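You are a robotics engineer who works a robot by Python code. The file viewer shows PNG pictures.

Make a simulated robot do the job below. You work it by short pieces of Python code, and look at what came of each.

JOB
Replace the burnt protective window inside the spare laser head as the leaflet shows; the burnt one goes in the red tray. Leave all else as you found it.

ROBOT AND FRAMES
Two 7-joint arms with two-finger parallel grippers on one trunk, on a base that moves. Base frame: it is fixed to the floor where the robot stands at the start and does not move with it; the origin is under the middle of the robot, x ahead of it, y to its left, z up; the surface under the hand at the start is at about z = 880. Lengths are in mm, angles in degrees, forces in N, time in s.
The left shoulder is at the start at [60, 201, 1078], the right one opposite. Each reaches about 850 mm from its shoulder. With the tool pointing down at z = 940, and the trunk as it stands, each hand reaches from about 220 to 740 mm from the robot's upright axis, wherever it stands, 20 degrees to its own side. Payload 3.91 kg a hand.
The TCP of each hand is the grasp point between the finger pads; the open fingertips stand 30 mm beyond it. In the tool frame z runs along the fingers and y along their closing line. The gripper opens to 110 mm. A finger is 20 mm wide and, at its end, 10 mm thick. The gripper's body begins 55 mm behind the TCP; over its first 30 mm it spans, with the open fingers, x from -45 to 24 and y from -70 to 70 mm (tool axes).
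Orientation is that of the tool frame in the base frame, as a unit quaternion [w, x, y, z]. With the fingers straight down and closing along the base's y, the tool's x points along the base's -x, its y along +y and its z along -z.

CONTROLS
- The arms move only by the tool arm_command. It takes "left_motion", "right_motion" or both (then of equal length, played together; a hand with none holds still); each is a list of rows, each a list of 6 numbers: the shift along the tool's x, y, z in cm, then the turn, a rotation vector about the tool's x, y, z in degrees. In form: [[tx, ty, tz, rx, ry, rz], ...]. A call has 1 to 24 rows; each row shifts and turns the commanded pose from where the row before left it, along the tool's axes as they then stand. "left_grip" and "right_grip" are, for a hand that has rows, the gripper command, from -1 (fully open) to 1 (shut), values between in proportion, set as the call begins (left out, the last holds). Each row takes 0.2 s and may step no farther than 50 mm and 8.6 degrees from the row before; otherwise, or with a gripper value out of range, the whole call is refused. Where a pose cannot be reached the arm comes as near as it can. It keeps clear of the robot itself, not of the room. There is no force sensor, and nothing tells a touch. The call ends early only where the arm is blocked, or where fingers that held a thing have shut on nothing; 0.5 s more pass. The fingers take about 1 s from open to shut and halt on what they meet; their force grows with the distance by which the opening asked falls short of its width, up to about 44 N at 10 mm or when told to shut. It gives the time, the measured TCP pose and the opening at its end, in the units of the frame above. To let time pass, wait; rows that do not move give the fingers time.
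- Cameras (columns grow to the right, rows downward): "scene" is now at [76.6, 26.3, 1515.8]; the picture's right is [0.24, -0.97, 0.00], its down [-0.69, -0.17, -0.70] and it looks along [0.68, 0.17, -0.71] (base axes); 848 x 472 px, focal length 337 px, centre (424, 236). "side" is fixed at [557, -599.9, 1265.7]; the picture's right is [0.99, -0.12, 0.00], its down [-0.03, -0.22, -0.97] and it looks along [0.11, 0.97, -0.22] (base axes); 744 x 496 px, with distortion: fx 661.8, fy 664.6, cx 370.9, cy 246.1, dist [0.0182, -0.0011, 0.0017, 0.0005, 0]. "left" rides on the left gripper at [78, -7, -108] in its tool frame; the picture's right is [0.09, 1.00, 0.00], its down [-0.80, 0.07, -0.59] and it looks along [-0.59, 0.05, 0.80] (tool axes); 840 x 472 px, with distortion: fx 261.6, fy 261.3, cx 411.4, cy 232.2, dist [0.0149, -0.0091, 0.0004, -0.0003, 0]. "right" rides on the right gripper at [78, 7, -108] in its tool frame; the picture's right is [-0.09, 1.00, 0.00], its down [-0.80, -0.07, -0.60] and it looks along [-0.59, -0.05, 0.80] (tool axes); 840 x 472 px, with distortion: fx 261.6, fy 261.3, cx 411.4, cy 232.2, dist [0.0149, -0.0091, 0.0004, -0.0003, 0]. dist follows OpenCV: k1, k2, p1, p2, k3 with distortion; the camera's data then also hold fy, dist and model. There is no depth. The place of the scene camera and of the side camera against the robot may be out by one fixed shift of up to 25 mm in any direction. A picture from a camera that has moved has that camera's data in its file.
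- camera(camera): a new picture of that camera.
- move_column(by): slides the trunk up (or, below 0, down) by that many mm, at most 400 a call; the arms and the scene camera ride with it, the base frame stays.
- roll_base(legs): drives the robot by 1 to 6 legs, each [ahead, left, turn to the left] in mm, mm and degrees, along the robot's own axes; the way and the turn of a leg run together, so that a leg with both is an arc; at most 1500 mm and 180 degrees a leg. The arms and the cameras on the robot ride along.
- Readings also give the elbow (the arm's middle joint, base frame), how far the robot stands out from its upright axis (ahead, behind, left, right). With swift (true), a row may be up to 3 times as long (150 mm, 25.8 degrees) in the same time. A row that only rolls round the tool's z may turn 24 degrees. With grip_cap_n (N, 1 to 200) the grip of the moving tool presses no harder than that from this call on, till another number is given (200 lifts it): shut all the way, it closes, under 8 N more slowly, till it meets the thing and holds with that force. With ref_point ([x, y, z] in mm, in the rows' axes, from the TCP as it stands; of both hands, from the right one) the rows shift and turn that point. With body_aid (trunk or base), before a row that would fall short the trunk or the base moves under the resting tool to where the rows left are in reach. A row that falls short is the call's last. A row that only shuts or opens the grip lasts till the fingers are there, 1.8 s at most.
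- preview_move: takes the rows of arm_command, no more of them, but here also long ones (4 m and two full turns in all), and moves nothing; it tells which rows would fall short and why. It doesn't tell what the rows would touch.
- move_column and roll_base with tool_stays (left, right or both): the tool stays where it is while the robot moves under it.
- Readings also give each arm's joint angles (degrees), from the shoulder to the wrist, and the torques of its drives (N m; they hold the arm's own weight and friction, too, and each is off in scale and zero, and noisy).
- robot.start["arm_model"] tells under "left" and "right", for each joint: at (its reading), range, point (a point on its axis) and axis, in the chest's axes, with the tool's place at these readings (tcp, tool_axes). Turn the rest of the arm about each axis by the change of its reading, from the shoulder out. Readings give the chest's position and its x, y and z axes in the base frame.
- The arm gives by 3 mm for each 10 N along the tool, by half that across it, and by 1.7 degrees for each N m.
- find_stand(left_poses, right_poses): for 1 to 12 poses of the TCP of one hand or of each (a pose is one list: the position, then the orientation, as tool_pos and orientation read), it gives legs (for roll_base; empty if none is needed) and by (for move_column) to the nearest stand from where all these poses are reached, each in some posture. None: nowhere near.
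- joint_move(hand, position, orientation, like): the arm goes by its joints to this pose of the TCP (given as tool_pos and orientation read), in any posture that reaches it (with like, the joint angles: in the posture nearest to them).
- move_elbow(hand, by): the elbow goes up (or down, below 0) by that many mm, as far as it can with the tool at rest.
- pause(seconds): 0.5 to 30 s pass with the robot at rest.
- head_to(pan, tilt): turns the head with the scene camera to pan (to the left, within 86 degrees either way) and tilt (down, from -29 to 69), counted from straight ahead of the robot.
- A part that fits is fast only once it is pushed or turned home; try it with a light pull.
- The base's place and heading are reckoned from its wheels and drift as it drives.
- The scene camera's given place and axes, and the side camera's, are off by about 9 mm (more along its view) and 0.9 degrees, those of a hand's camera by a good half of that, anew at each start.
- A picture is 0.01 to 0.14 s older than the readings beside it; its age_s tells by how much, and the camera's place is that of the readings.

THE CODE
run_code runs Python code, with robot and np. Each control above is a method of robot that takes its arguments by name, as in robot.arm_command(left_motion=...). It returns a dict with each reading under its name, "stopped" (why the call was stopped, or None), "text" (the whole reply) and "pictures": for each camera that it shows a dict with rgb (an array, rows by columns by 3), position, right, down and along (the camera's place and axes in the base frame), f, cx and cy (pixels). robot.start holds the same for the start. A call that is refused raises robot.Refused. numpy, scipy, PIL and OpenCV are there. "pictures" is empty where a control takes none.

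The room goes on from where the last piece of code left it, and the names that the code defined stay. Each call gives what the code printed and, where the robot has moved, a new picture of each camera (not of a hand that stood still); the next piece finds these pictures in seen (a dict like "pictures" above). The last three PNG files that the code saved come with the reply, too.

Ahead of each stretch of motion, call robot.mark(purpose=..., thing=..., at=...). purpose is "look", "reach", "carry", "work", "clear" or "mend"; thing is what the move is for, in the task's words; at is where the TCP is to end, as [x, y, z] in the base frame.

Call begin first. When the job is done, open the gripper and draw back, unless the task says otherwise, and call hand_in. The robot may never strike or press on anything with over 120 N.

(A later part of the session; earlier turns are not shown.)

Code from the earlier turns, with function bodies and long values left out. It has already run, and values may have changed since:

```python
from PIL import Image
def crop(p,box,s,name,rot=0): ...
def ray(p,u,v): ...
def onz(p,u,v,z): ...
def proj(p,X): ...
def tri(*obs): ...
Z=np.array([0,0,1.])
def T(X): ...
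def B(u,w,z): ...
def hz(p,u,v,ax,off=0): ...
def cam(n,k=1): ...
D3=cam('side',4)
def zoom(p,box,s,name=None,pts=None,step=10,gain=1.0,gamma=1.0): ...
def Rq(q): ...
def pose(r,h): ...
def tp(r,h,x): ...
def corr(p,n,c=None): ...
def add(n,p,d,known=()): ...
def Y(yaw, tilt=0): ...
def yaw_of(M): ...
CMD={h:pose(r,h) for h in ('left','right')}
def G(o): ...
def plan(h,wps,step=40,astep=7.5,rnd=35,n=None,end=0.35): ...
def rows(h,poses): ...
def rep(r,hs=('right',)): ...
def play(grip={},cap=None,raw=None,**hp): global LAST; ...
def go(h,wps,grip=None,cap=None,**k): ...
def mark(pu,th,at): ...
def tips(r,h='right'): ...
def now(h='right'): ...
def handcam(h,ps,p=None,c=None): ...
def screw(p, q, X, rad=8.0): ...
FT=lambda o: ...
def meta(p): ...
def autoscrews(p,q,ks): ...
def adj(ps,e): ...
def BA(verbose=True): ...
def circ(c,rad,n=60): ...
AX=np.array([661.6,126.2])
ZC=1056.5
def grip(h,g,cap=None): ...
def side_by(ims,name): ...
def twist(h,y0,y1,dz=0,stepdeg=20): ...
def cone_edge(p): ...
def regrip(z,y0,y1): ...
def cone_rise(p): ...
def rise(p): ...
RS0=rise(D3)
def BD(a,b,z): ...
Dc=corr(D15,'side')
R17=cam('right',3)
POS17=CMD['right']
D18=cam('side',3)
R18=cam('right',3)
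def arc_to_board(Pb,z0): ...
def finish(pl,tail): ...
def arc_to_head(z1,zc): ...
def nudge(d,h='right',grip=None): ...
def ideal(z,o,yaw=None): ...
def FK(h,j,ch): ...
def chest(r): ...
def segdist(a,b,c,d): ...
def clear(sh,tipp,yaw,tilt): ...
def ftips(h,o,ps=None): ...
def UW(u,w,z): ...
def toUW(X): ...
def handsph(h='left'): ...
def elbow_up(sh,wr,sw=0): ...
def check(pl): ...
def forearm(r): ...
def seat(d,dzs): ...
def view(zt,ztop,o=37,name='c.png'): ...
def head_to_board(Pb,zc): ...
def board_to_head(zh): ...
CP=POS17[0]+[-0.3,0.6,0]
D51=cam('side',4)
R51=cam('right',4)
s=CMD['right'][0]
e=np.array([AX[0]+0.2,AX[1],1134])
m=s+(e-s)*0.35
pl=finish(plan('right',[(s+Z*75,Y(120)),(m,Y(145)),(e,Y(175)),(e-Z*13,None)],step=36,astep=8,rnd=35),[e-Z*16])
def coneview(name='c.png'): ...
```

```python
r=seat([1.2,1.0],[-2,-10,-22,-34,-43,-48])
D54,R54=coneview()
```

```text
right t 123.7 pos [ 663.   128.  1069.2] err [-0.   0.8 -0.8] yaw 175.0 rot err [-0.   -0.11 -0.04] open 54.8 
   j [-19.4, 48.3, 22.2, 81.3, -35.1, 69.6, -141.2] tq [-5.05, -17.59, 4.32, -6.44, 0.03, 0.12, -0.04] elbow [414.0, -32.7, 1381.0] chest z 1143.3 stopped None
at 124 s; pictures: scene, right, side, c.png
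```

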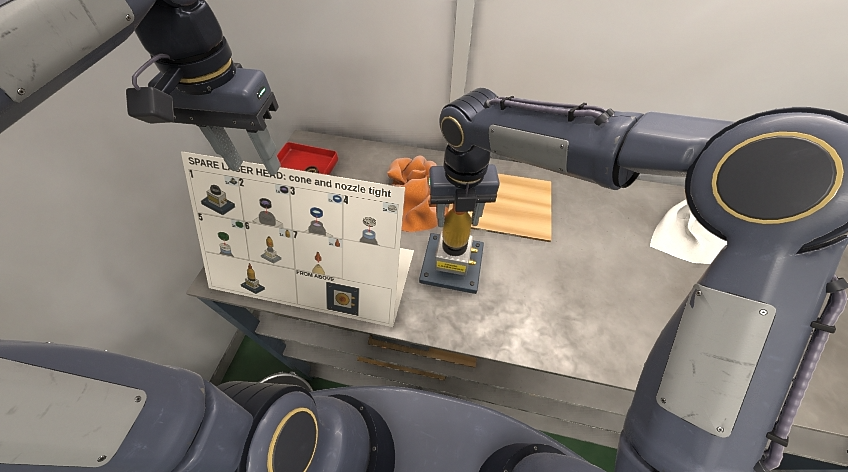

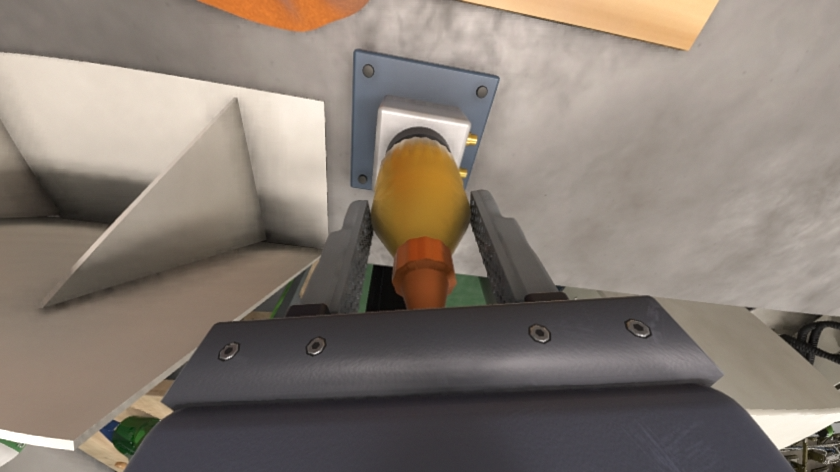

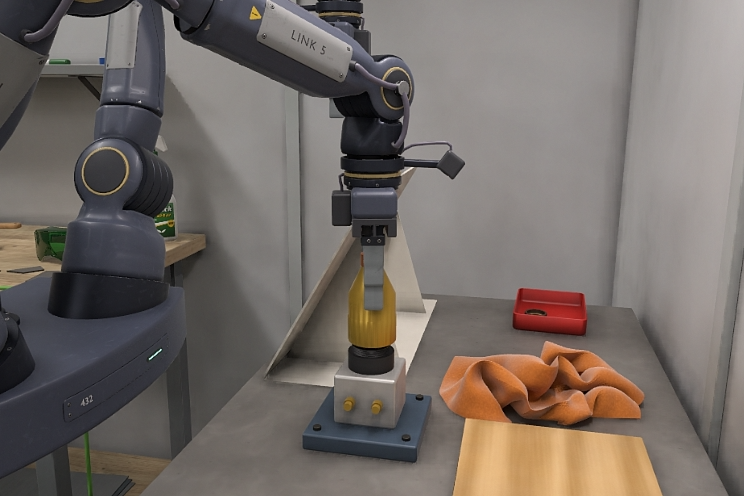

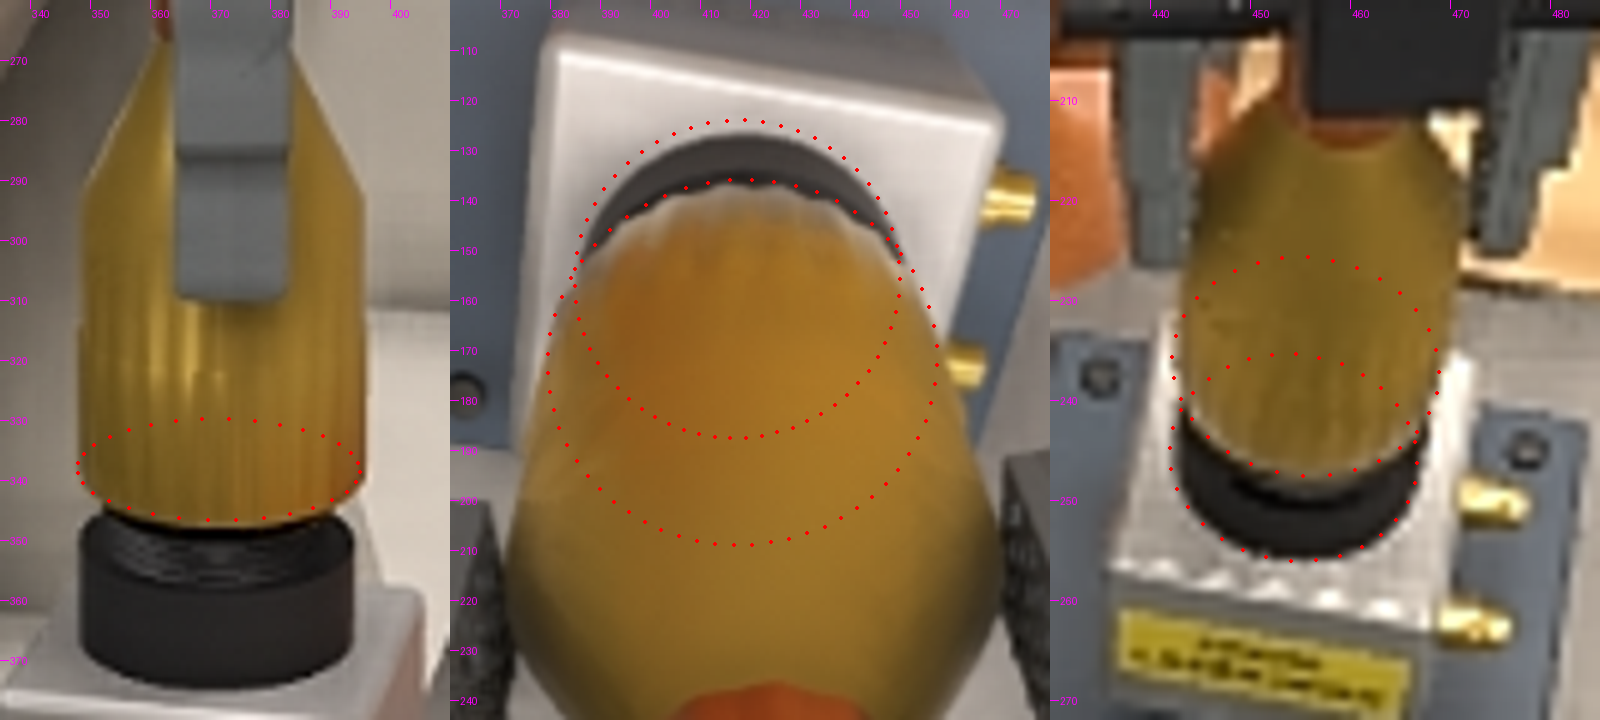

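```python
print(rise(D54)-RS0)
r=seat([-0.7,-0.3],[-3,-6.5,-9,-10.3])
D55,R55=coneview(); print(rise(D55)-RS0)
```

```text
11.983702064051704
right t 124.7 pos [ 661.9  127.4 1062.5] err [-0.4  0.5  2.8] yaw 175.1 rot err [-0.   -0.11  0.07] open 54.8 
   j [-19.1, 48.8, 22.0, 82.0, -35.5, 68.6, -141.0] tq [-4.3, -15.62, 3.06, -5.4, -0.27, 0.1, 0.0] elbow [418.2, -35.3, 1382.0] chest z 1143.1 stopped None
4.408109209868162
at 125 s; pictures: scene, right, side, c.png
```

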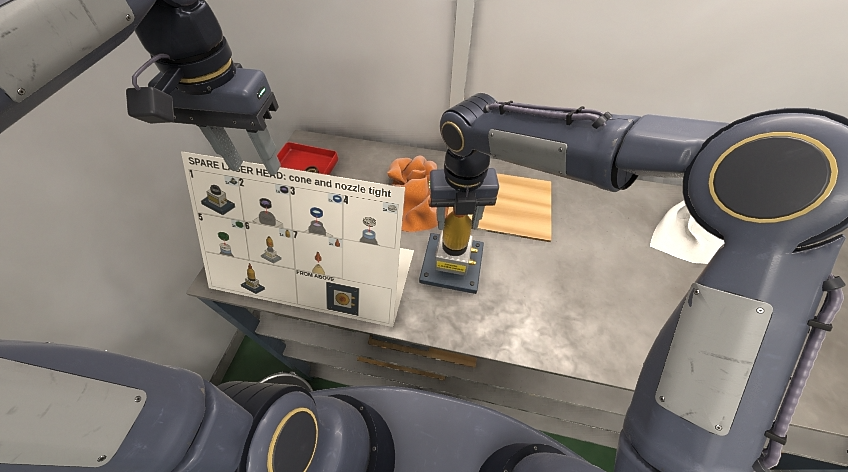

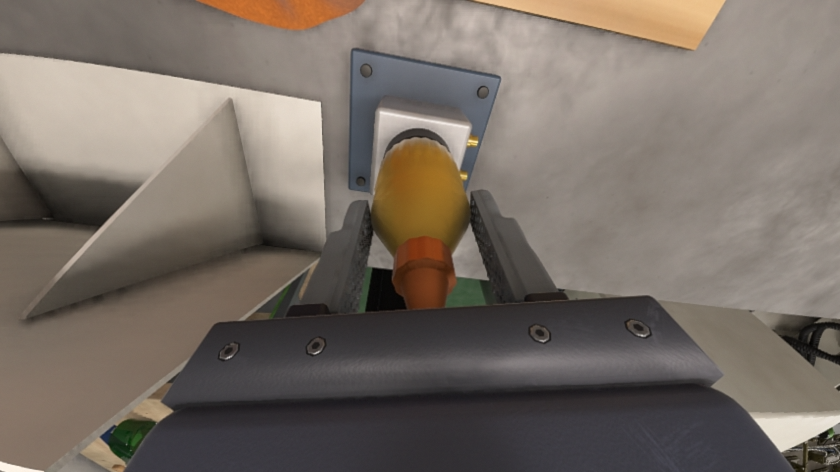

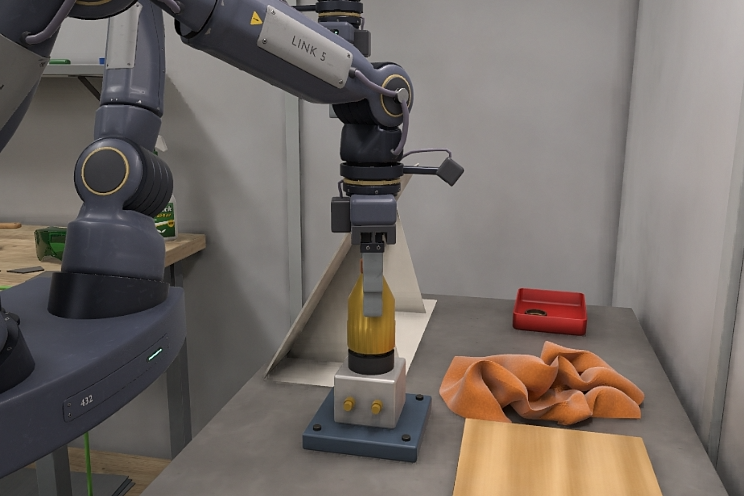

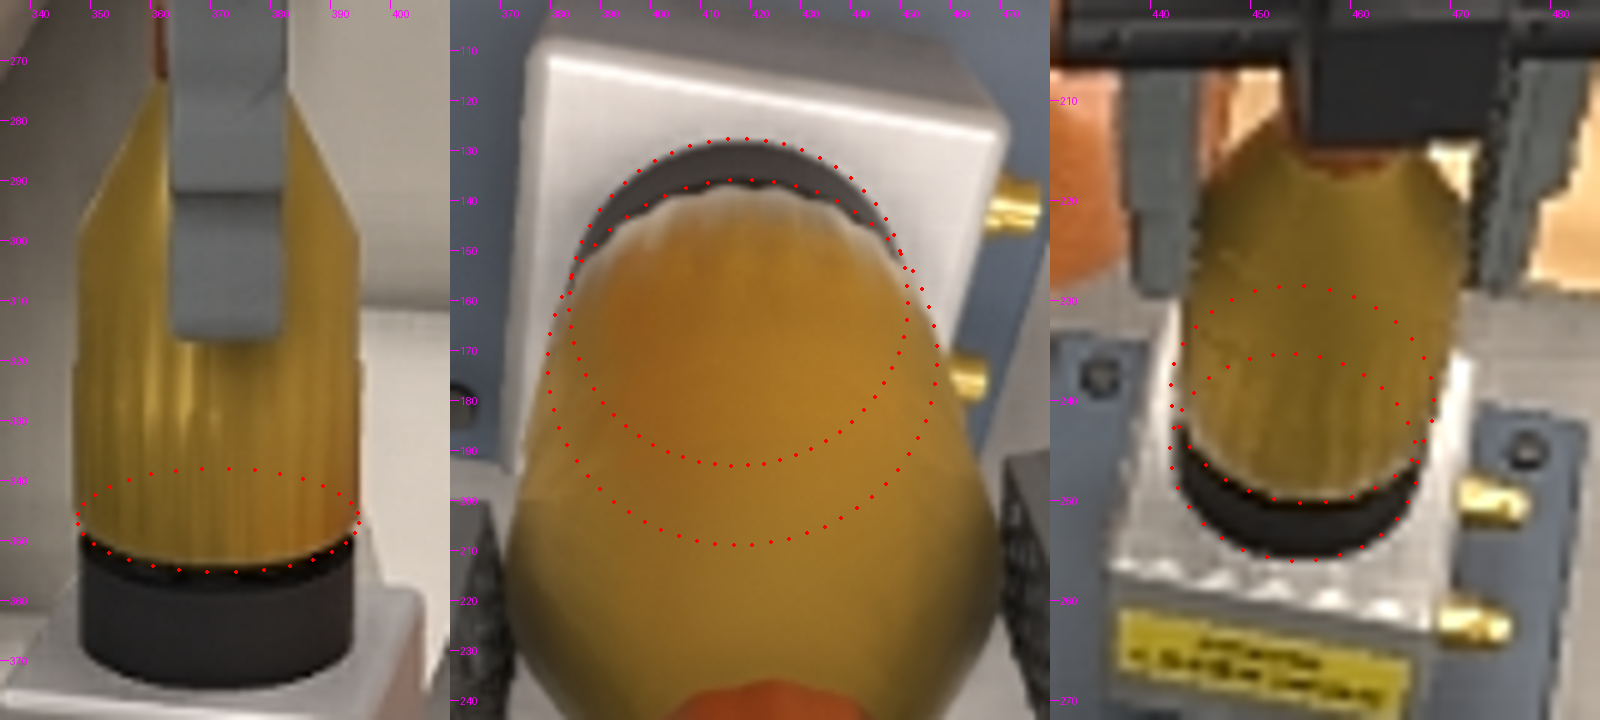

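```python
mark('work','cone',[*AX,ZC])
pl=twist('right',175,-50,-1.2,19)
d=np.array([*AX,0])-np.array([*CMD['right'][0][:2],0])
pl=[(p+d*min(1,(i+1)/6),M) for i,(p,M) in enumerate(pl)]
r=play(right=pl); tin=225
D56,R56=coneview(); print(tin,rise(D56)-RS0)
```

```text
right t 127.6 pos [ 661.4  128.1 1061.1] err [-0.2  1.9  2.6] yaw -50.0 rot err [-0.05 -0.1   0.05] open 54.8 
   j [-50.5, 50.2, -28.9, 82.2, 4.9, 61.4, 56.5] tq [-3.39, -14.13, -0.18, -4.28, 0.01, 0.47, 0.03] elbow [383.5, 96.4, 1414.9] chest z 1143.1 stopped None
225 3.604668450719501
at 128 s; pictures: scene, right, side, c.png
```

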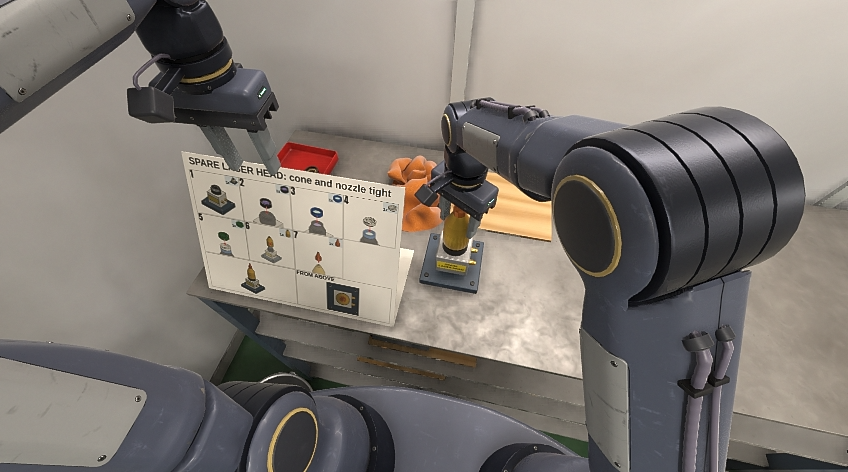

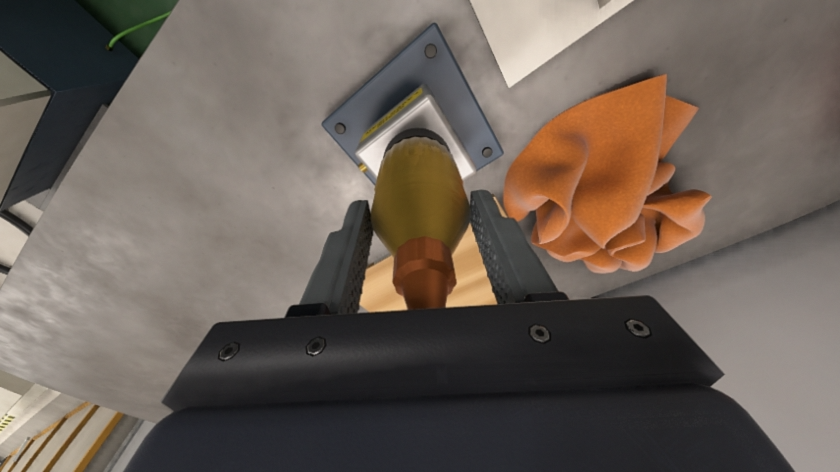

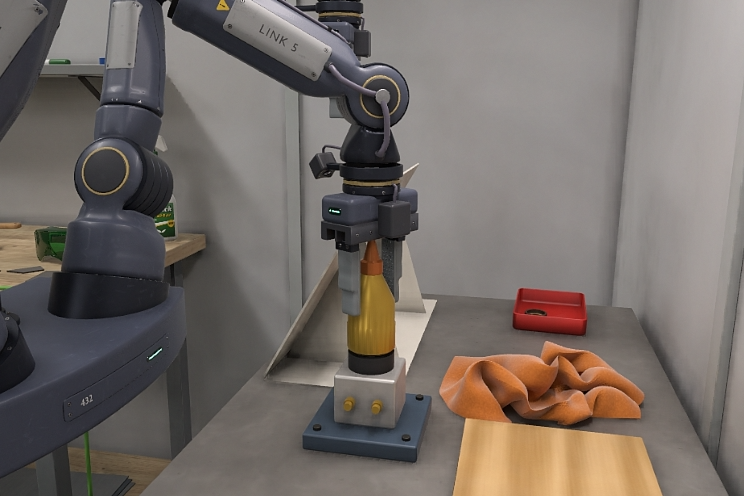

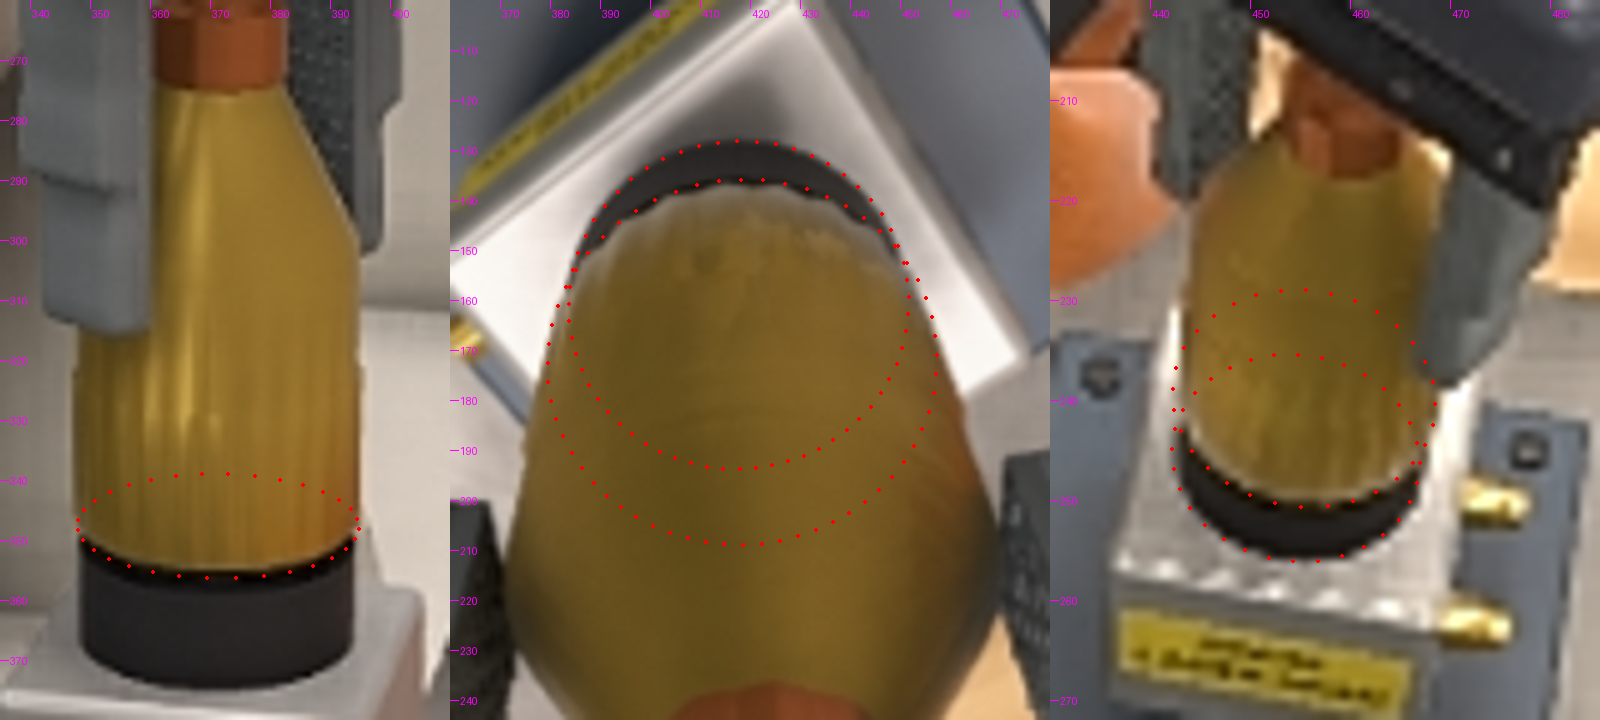

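```python
e=3.6
for k in range(3):
    r=regrip(ZC-0.2+e,-50,175)
    r=play(right=twist('right',175,-50,-1.2,20.5)); tin+=225
    D57=cam('side',4); e2=rise(D57)-RS0; print('>>',tin,e2,r['right_joint torques'][6])
    ok=abs((e-e2)-0.94)<0.35 and not r['stopped']; e=e2
    if not ok: break
D57,R57=coneview()
```

```text
right t 128.4 pos [ 661.9  127.7 1061.6] err [0.3 1.5 1.7] yaw -50.1 rot err [-0.05 -0.1  -0.05] open 71.9 
   j [-50.4, 50.3, -28.9, 82.1, 4.9, 61.6, 56.5] tq [-3.3, -15.05, 0.33, -6.37, 0.11, 0.22, -0.1] elbow [387.8, 96.0, 1414.3] chest z 1143.1 stopped None
right t 130.8 pos [ 661.9  127.6 1061.4] err [0.3 1.4 1.5] yaw 175.2 rot err [-0.34  0.01  0.19] open 71.9 
   j [-18.3, 49.2, 23.3, 82.0, -36.6, 69.2, -140.4] tq [-4.36, -16.56, 3.63, -5.25, 0.11, 0.05, -0.07] elbow [419.8, -39.5, 1378.2] chest z 1143.2 stopped None
right t 132.1 pos [ 661.6  127.1 1060.9] err [0.  0.9 1. ] yaw 175.1 rot err [ 0.11 -0.12  0.07] open 55.1 
   j [-18.1, 49.0, 23.4, 82.1, -36.4, 68.8, -140.4] tq [-2.96, -16.32, 2.66, -5.03, -0.45, 0.38, -0.08] elbow [421.4, -42.0, 1381.0] chest z 1143.2 stopped None
right t 134.9 pos [ 661.2  128.7 1059.5] err [-0.4  2.5  0.8] yaw -50.1 rot err [-0.2  -0.16 -0.05] open 55.1 
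   j [-50.0, 50.2, -28.0, 82.1, 4.0, 61.4, 57.2] tq [-3.37, -13.98, -0.3, -4.43, 0.1, 0.67, 0.02] elbow [389.2, 94.7, 1415.0] chest z 1143.0 stopped None
>> 450 2.703468078079485 0.02
right t 135.6 pos [ 661.1  127.1 1060.6] err [-0.5  0.9  1.6] yaw -50.3 rot err [-0.41 -0.06 -0.31] open 71.9 
   j [-50.1, 50.1, -28.1, 82.2, 4.0, 61.5, 57.5] tq [-3.41, -15.22, 0.52, -6.24, 0.02, 0.22, -0.11] elbow [386.1, 94.4, 1413.0] chest z 1142.9 stopped None
right t 138.1 pos [ 662.9  126.8 1060.2] err [1.3 0.6 1.2] yaw 175.2 rot err [-0.22  0.12  0.19] open 71.9 
   j [-18.3, 49.3, 23.1, 81.9, -36.4, 69.0, -140.7] tq [-4.11, -16.52, 3.78, -5.54, 0.05, 0.08, -0.06] elbow [421.5, -38.2, 1380.3] chest z 1143.4 stopped None
right t 139.2 pos [ 661.8  128.2 1059.6] err [0.2 2.  0.6] yaw 175.3 rot err [-0.01 -0.23  0.3 ] open 54.8 
   j [-18.3, 49.1, 23.1, 82.3, -36.5, 68.6, -140.6] tq [-3.46, -17.56, 2.85, -5.39, -0.46, 0.41, -0.03] elbow [418.7, -40.7, 1377.4] chest z 1143.4 stopped None
right t 141.9 pos [ 660.9  128.2 1058.1] err [-0.7  2.   0.3] yaw -50.2 rot err [ 0.01 -0.26 -0.16] open 54.8 
   j [-50.0, 50.1, -28.1, 82.4, 4.3, 61.0, 57.0] tq [-3.8, -14.99, -0.17, -5.22, 0.09, 0.77, 0.01] elbow [383.8, 91.8, 1415.9] chest z 1143.0 stopped None
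>> 675 1.7755341634582216 0.01
right t 142.6 pos [ 660.8  127.7 1058.4] err [-0.8   1.5   0.32] yaw -50.1 rot err [-0.1  -0.21 -0.05] open 72.0 
   j [-49.9, 50.2, -28.1, 82.2, 4.2, 61.2, 56.9] tq [-3.3, -14.98, 0.45, -6.29, 0.07, 0.2, -0.12] elbow [390.1, 91.7, 1414.3] chest z 1143.0 stopped None
right t 145.1 pos [ 661.9  125.6 1059. ] err [ 0.3  -0.6   0.92] yaw 175.4 rot err [0.   0.11 0.41] open 72.0 
   j [-17.8, 49.3, 23.9, 82.2, -36.9, 69.0, -140.5] tq [-4.78, -16.41, 3.66, -5.45, 0.0, 0.17, -0.07] elbow [420.1, -41.3, 1377.3] chest z 1142.8 stopped None
right t 146.3 pos [ 661.3  127.3 1058.1] err [-0.3   1.1   0.02] yaw 175.1 rot err [-0.11  0.12  0.07] open 54.6 
   j [-18.0, 49.3, 23.7, 82.1, -36.9, 69.0, -140.1] tq [-3.91, -17.26, 3.59, -5.71, -0.24, 0.16, -0.06] elbow [418.3, -38.5, 1377.7] chest z 1142.8 stopped None
right t 148.9 pos [ 662.1  127.3 1057.7] err [0.5  1.1  0.82] yaw -49.8 rot err [-0.25 -0.26  0.2 ] open 54.6 
   j [-49.6, 50.1, -27.4, 82.4, 3.5, 60.8, 57.3] tq [-3.91, -15.36, 0.03, -5.85, -0.11, 0.71, 0.02] elbow [386.3, 93.5, 1416.2] chest z 1143.5 stopped None
>> 900 0.7332829080484515 0.02
at 149 s; pictures: scene, side, c.png
```

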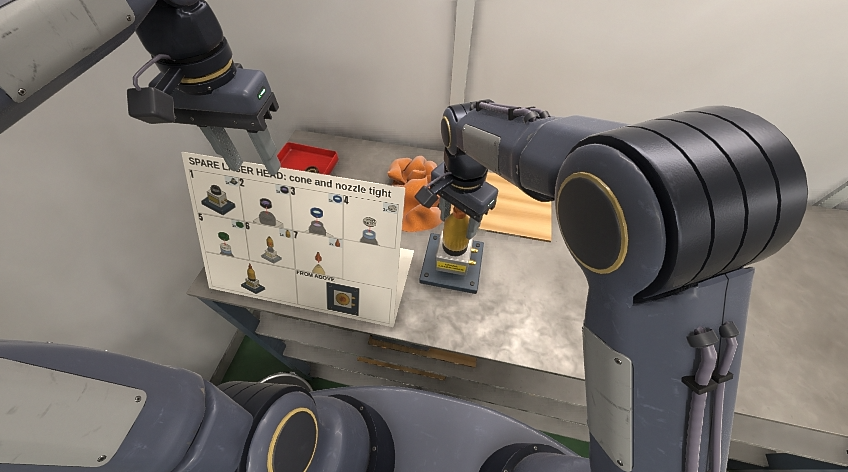

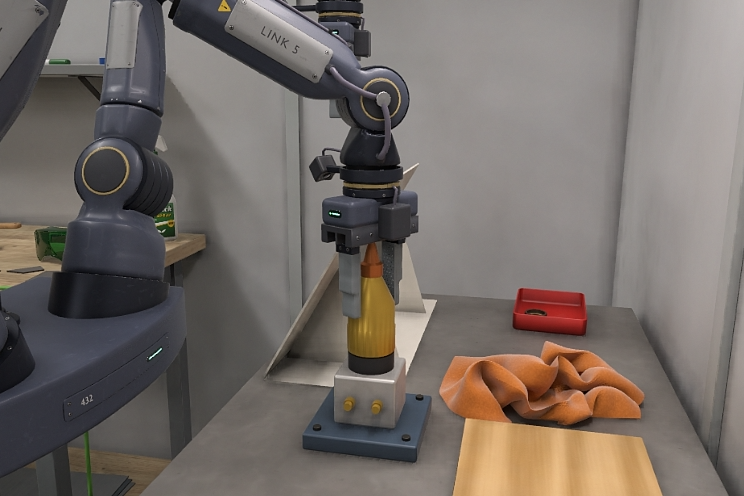

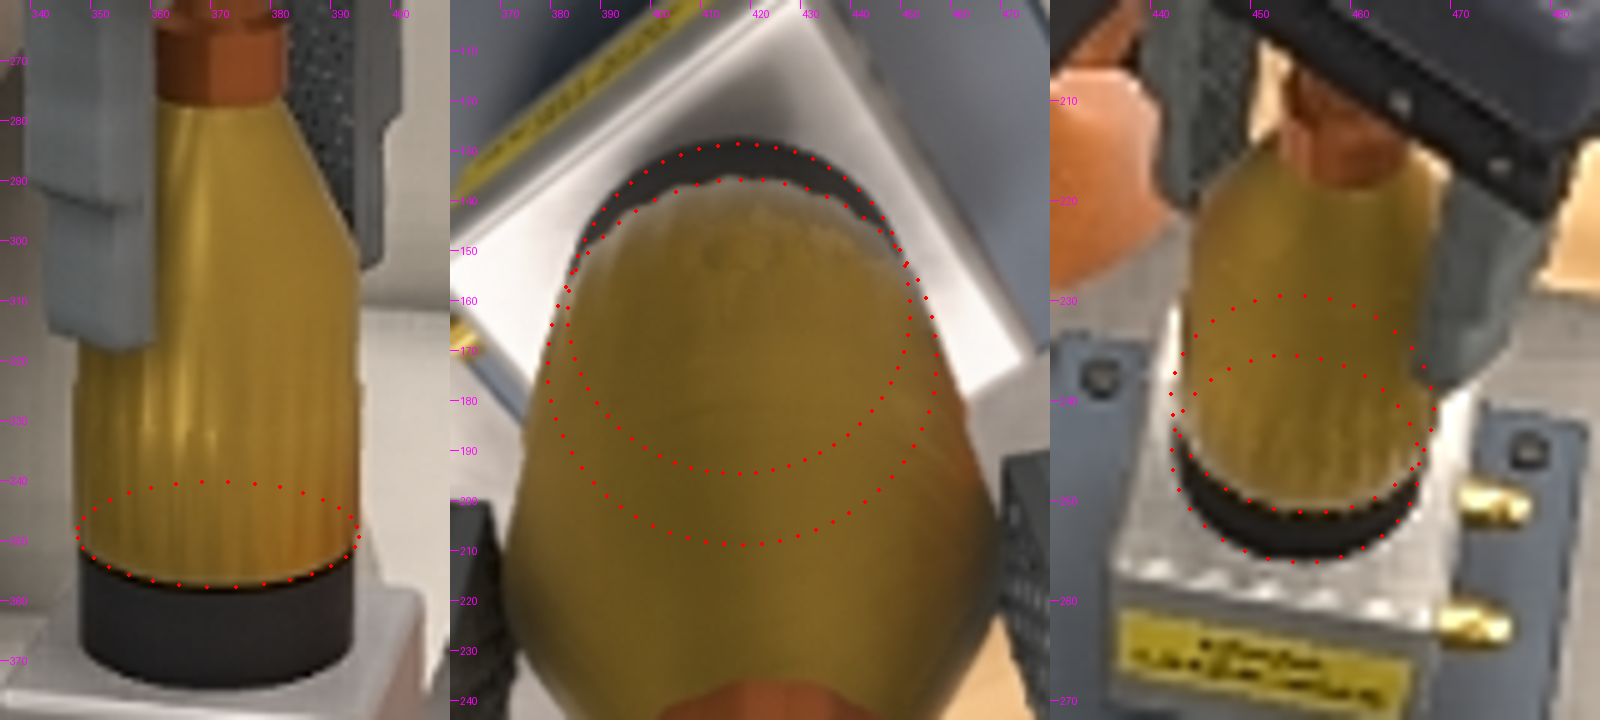

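```python
r=regrip(ZC+0.1,-50,175)
R58=cam('right',3)
r=play(right=twist('right',175,10,-0.9,20.7)); y=10
print('>>',y,rise(cam('side',4))-RS0,r['right_joint torques'][6])
while y>-48 and r['right_joint torques'][6]<0.55 and not r['stopped']:
    r=play(right=twist('right',y,y-10,-0.04)); y-=10
    print('>>',y,rise(cam('side',4))-RS0,r['right_joint torques'][6])
R59=cam('right',3);D59=cam('side',4)
side_by([zoom(p,(370,110,480,320),4) for p in (R58,R59)],'b.png')
side_by([zoom(p,(325,240,420,400),6) for p in (D3,D59)],'a.png')
```

```text
right t 149.9 pos [ 661.3  128.4 1056.9] err [-0.3  2.2  0.3] yaw -49.8 rot err [-0.25 -0.26  0.2 ] open 71.8 
   j [-49.8, 50.1, -27.4, 82.6, 3.5, 60.7, 57.5] tq [-3.26, -16.06, 0.19, -6.31, 0.04, 0.21, -0.11] elbow [386.3, 93.5, 1416.2] chest z 1143.5 stopped None
right t 152.4 pos [ 660.9  126.9 1058.1] err [-0.7  0.7  1.5] yaw 175.2 rot err [-0.36 -0.33  0.19] open 71.8 
   j [-18.1, 49.2, 23.5, 82.7, -37.1, 68.3, -140.1] tq [-4.65, -17.06, 3.65, -4.89, 0.17, 0.02, -0.02] elbow [417.4, -37.2, 1376.5] chest z 1143.5 stopped None
right t 153.5 pos [ 661.4  127.4 1058.4] err [-0.2  1.2  1.8] yaw 175.2 rot err [-0.12 -0.11  0.19] open 54.9 
   j [-18.1, 49.3, 23.5, 82.4, -37.0, 68.6, -140.2] tq [-3.85, -15.81, 3.13, -4.97, -0.21, 0.12, 0.04] elbow [420.9, -37.3, 1379.0] chest z 1143.6 stopped None
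right t 155.5 pos [ 661.6  127.9 1058.8] err [0.  1.7 3.1] yaw 10.7 rot err [ 0.12 -0.1   0.67] open 54.9 
   j [-41.0, 47.7, -13.5, 82.4, -7.9, 61.0, 4.8] tq [-3.11, -14.92, 0.37, -4.08, -0.2, 1.13, 0.25] elbow [393.4, 52.1, 1412.6] chest z 1143.4 stopped None
>> 10 0.011106258230906718 0.25
right t 156.1 pos [ 661.6  127.8 1058.8] err [0.   1.6  3.14] yaw 1.0 rot err [ 0.34 -0.23  1.03] open 54.9 
   j [-42.4, 48.0, -15.8, 82.4, -6.1, 60.9, 13.3] tq [-3.68, -14.32, 0.54, -4.99, 0.17, 0.75, 0.4] elbow [394.0, 62.7, 1411.7] chest z 1143.4 stopped None
>> 0 -0.07081757771613084 0.4
right t 156.7 pos [ 661.4  127.4 1058.1] err [-0.2   1.2   2.48] yaw -9.3 rot err [-0.01 -0.11  0.71] open 54.6 
   j [-44.0, 48.2, -18.2, 82.7, -4.2, 60.7, 22.4] tq [-2.82, -14.23, 0.73, -5.7, 0.28, 0.17, 0.24] elbow [392.0, 66.1, 1414.6] chest z 1143.4 stopped None
>> -10 -0.11365701256673333 0.24
right t 157.3 pos [ 660.4  128.3 1057.8] err [-1.2   2.1   2.22] yaw -17.4 rot err [-0.02 -0.11  2.62] open 54.4 
   j [-45.1, 48.8, -20.1, 82.3, -2.6, 60.9, 29.2] tq [-2.44, -14.39, -0.15, -4.34, 0.84, 0.19, 1.32] elbow [394.5, 74.1, 1413.3] chest z 1143.5 stopped None
>> -20 -0.0864081160704977 1.32
at 157 s; pictures: scene, right, side, b.png, a.png
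```

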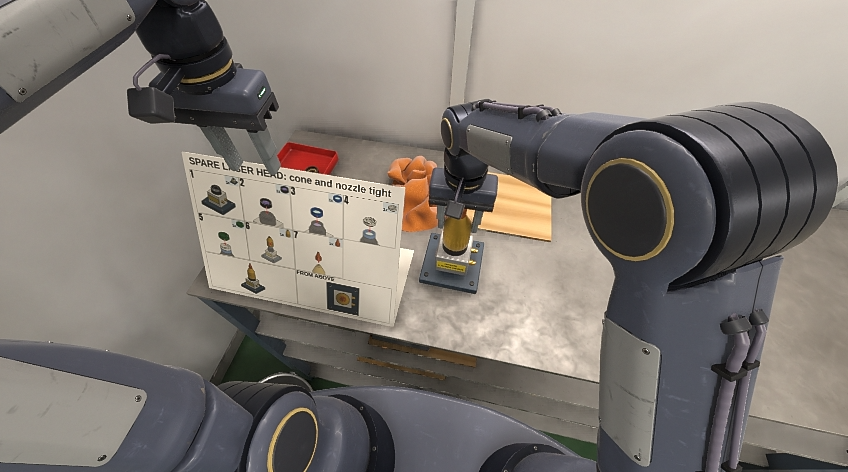

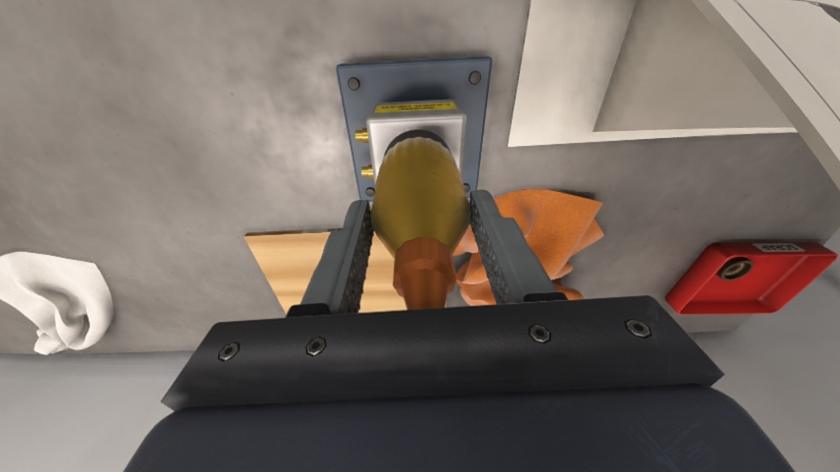

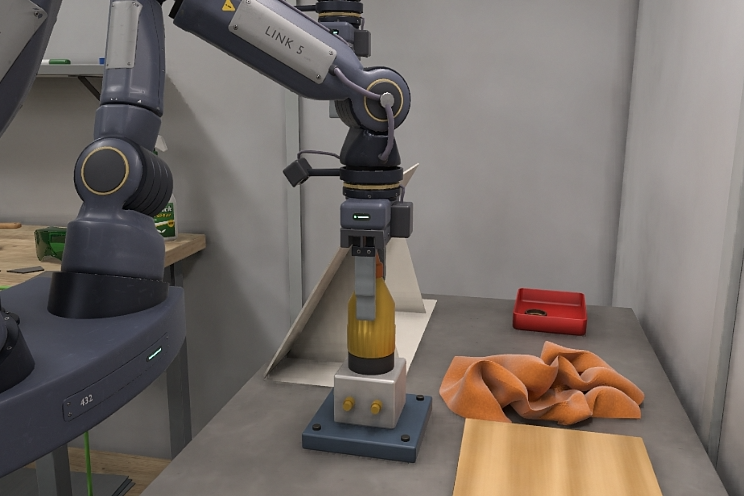

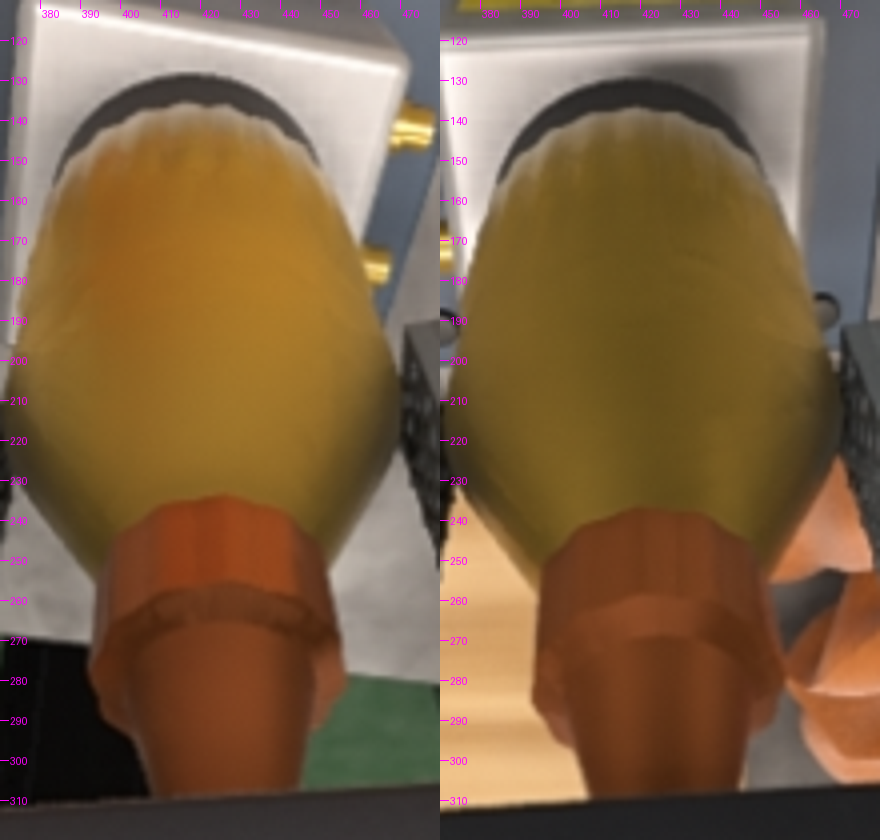

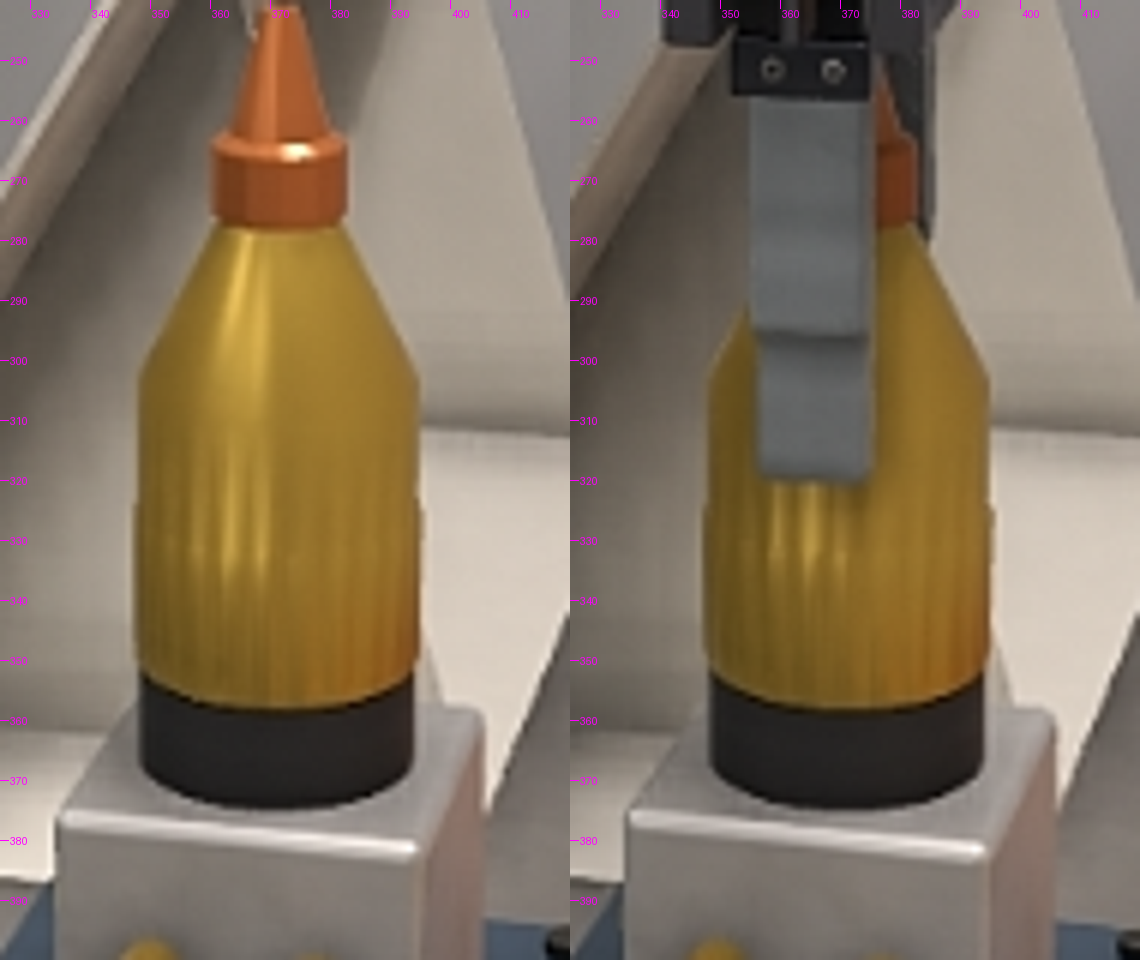

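```python
END=np.array([570,10,1230.])
mark('clear','cone',END)
r=grip('right',G(80))
s=CMD['right'][0]
pl=plan('right',[([s[0],s[1],1195],None),(END,None)],step=38,rnd=35)
r=play(right=pl,left=[CMD['left']],grip={'right':-1.0,'left':-1.0})
DF=cam('side',6);SF=cam('scene',6);RF_=cam('right',4)
print('rise',rise(DF)-RS0,cone_rise(DF),cone_rise(D3))
side_by([zoom(p,(295,230,440,470),4.5) for p in (D3,DF)],'a.png')
df=np.abs(DF['rgb'].astype(int)-D3['rgb'].astype(int)).clip(0,60)*4
Image.fromarray(df.astype(np.uint8)).save('b.png')
side_by([zoom(p,(350,235,395,290),12) for p in (D3,DF)],'c.png')
```

```text
right t 158.0 pos [ 660.2  127.7 1056.8] err [-1.4   1.5   1.22] yaw -19.8 rot err [-0.02 -0.11  0.19] open 80.2 
   j [-45.4, 49.0, -20.7, 82.3, -2.2, 60.9, 31.3] tq [-4.29, -15.28, 0.49, -6.1, 0.2, 0.14, -0.03] elbow [392.1, 72.6, 1414.2] chest z 1143.4 stopped None
right t 160.6 pos [ 570.8   10.6 1229.5] err [ 0.8  0.6 -0.5] yaw -19.9 rot err [-0.02 -0.11  0.08] open 110.0 
   j [-45.5, 20.5, -24.4, 85.4, -10.4, 83.6, 23.9] tq [-2.78, -7.86, 1.69, -6.96, 0.09, 0.19, -0.02] elbow [257.6, -8.5, 1468.6] chest z 1143.4 stopped None
left t 160.6 pos [ 650.   430.3 1263.8] err [0.53 1.94 1.8 ] yaw -14.8 rot err [-0.08  0.24  0.18] open 109.7 
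   j [5.1, -2.1, 5.8, 90.7, -19.9, 91.7, 5.1] tq [-1.62, -5.11, 1.75, -8.09, 0.02, 0.03, 0.01] elbow [359.2, 536.2, 1462.8] chest z 1143.4 stopped None
rise 0.009198512691533267 [19.92 19.24] [19.98 19.22]
at 161 s; pictures: scene, right, left, side, a.png, b.png, c.png
```

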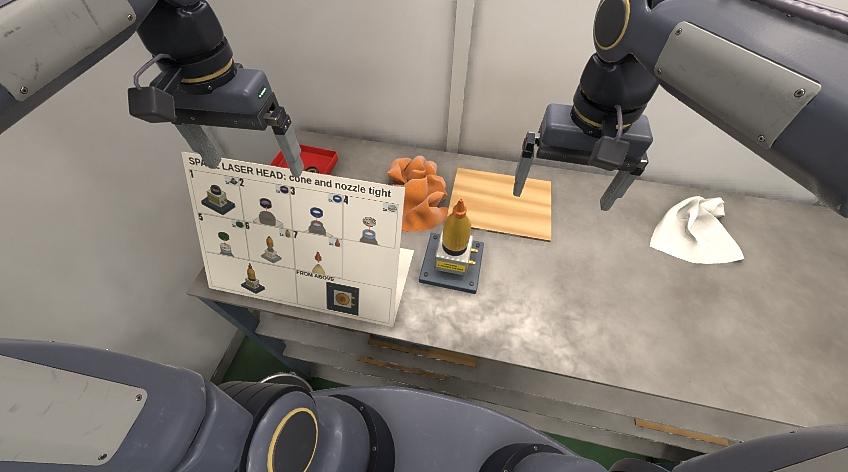

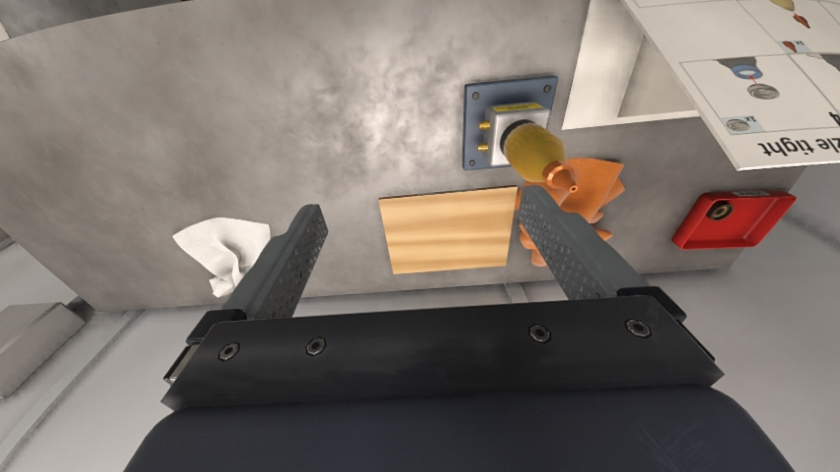

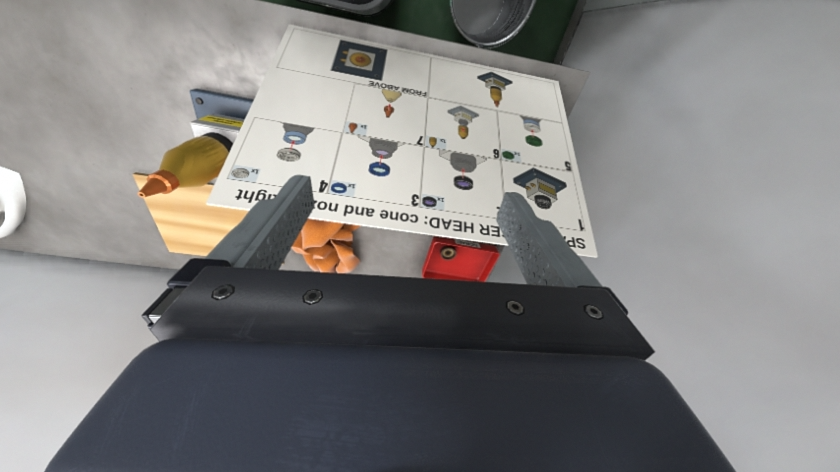

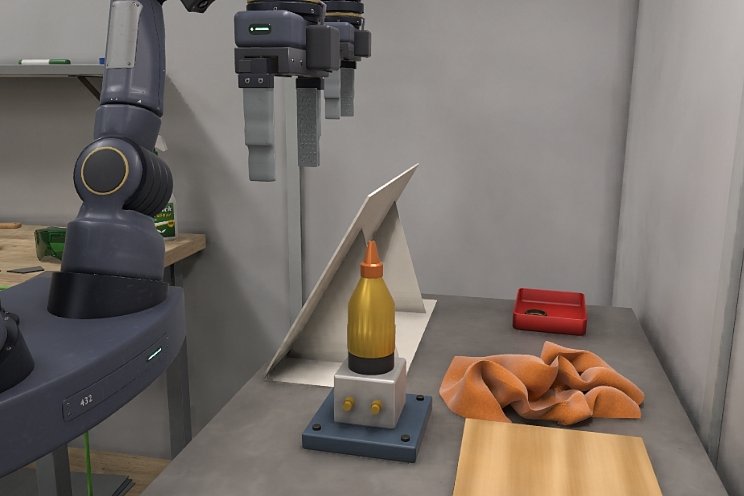

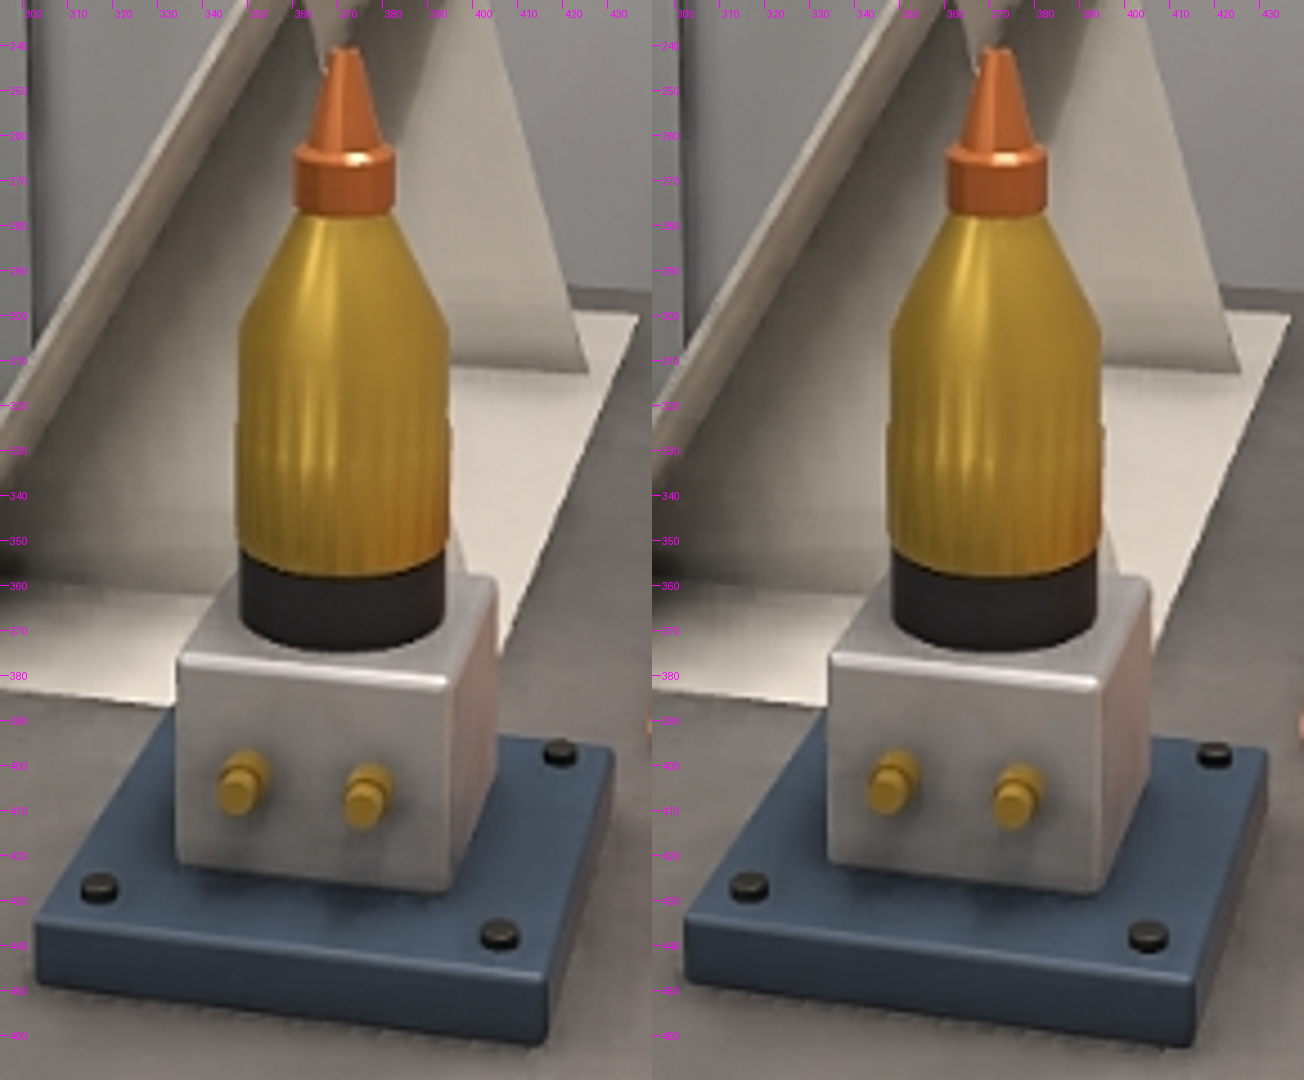

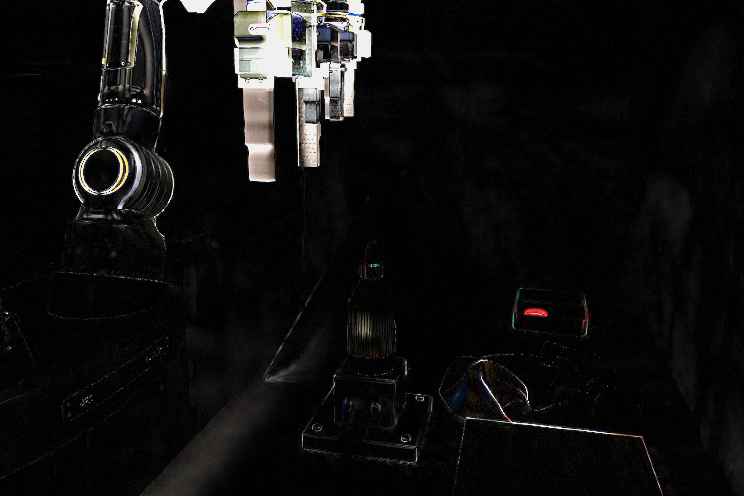

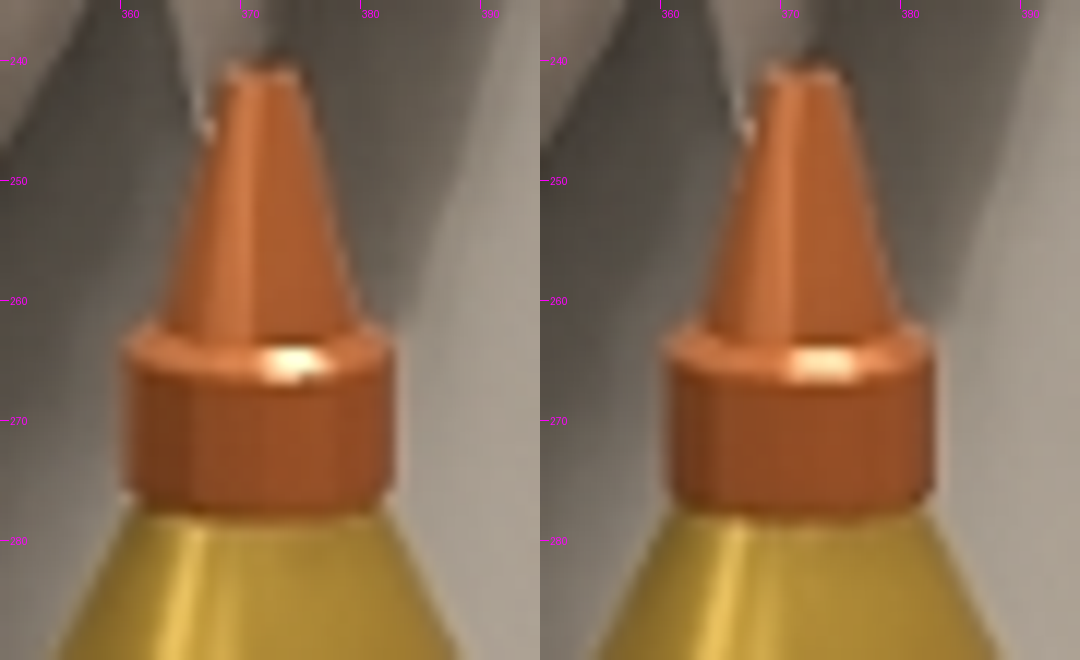

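Request:
hand_in()

```text
Handed in.
```

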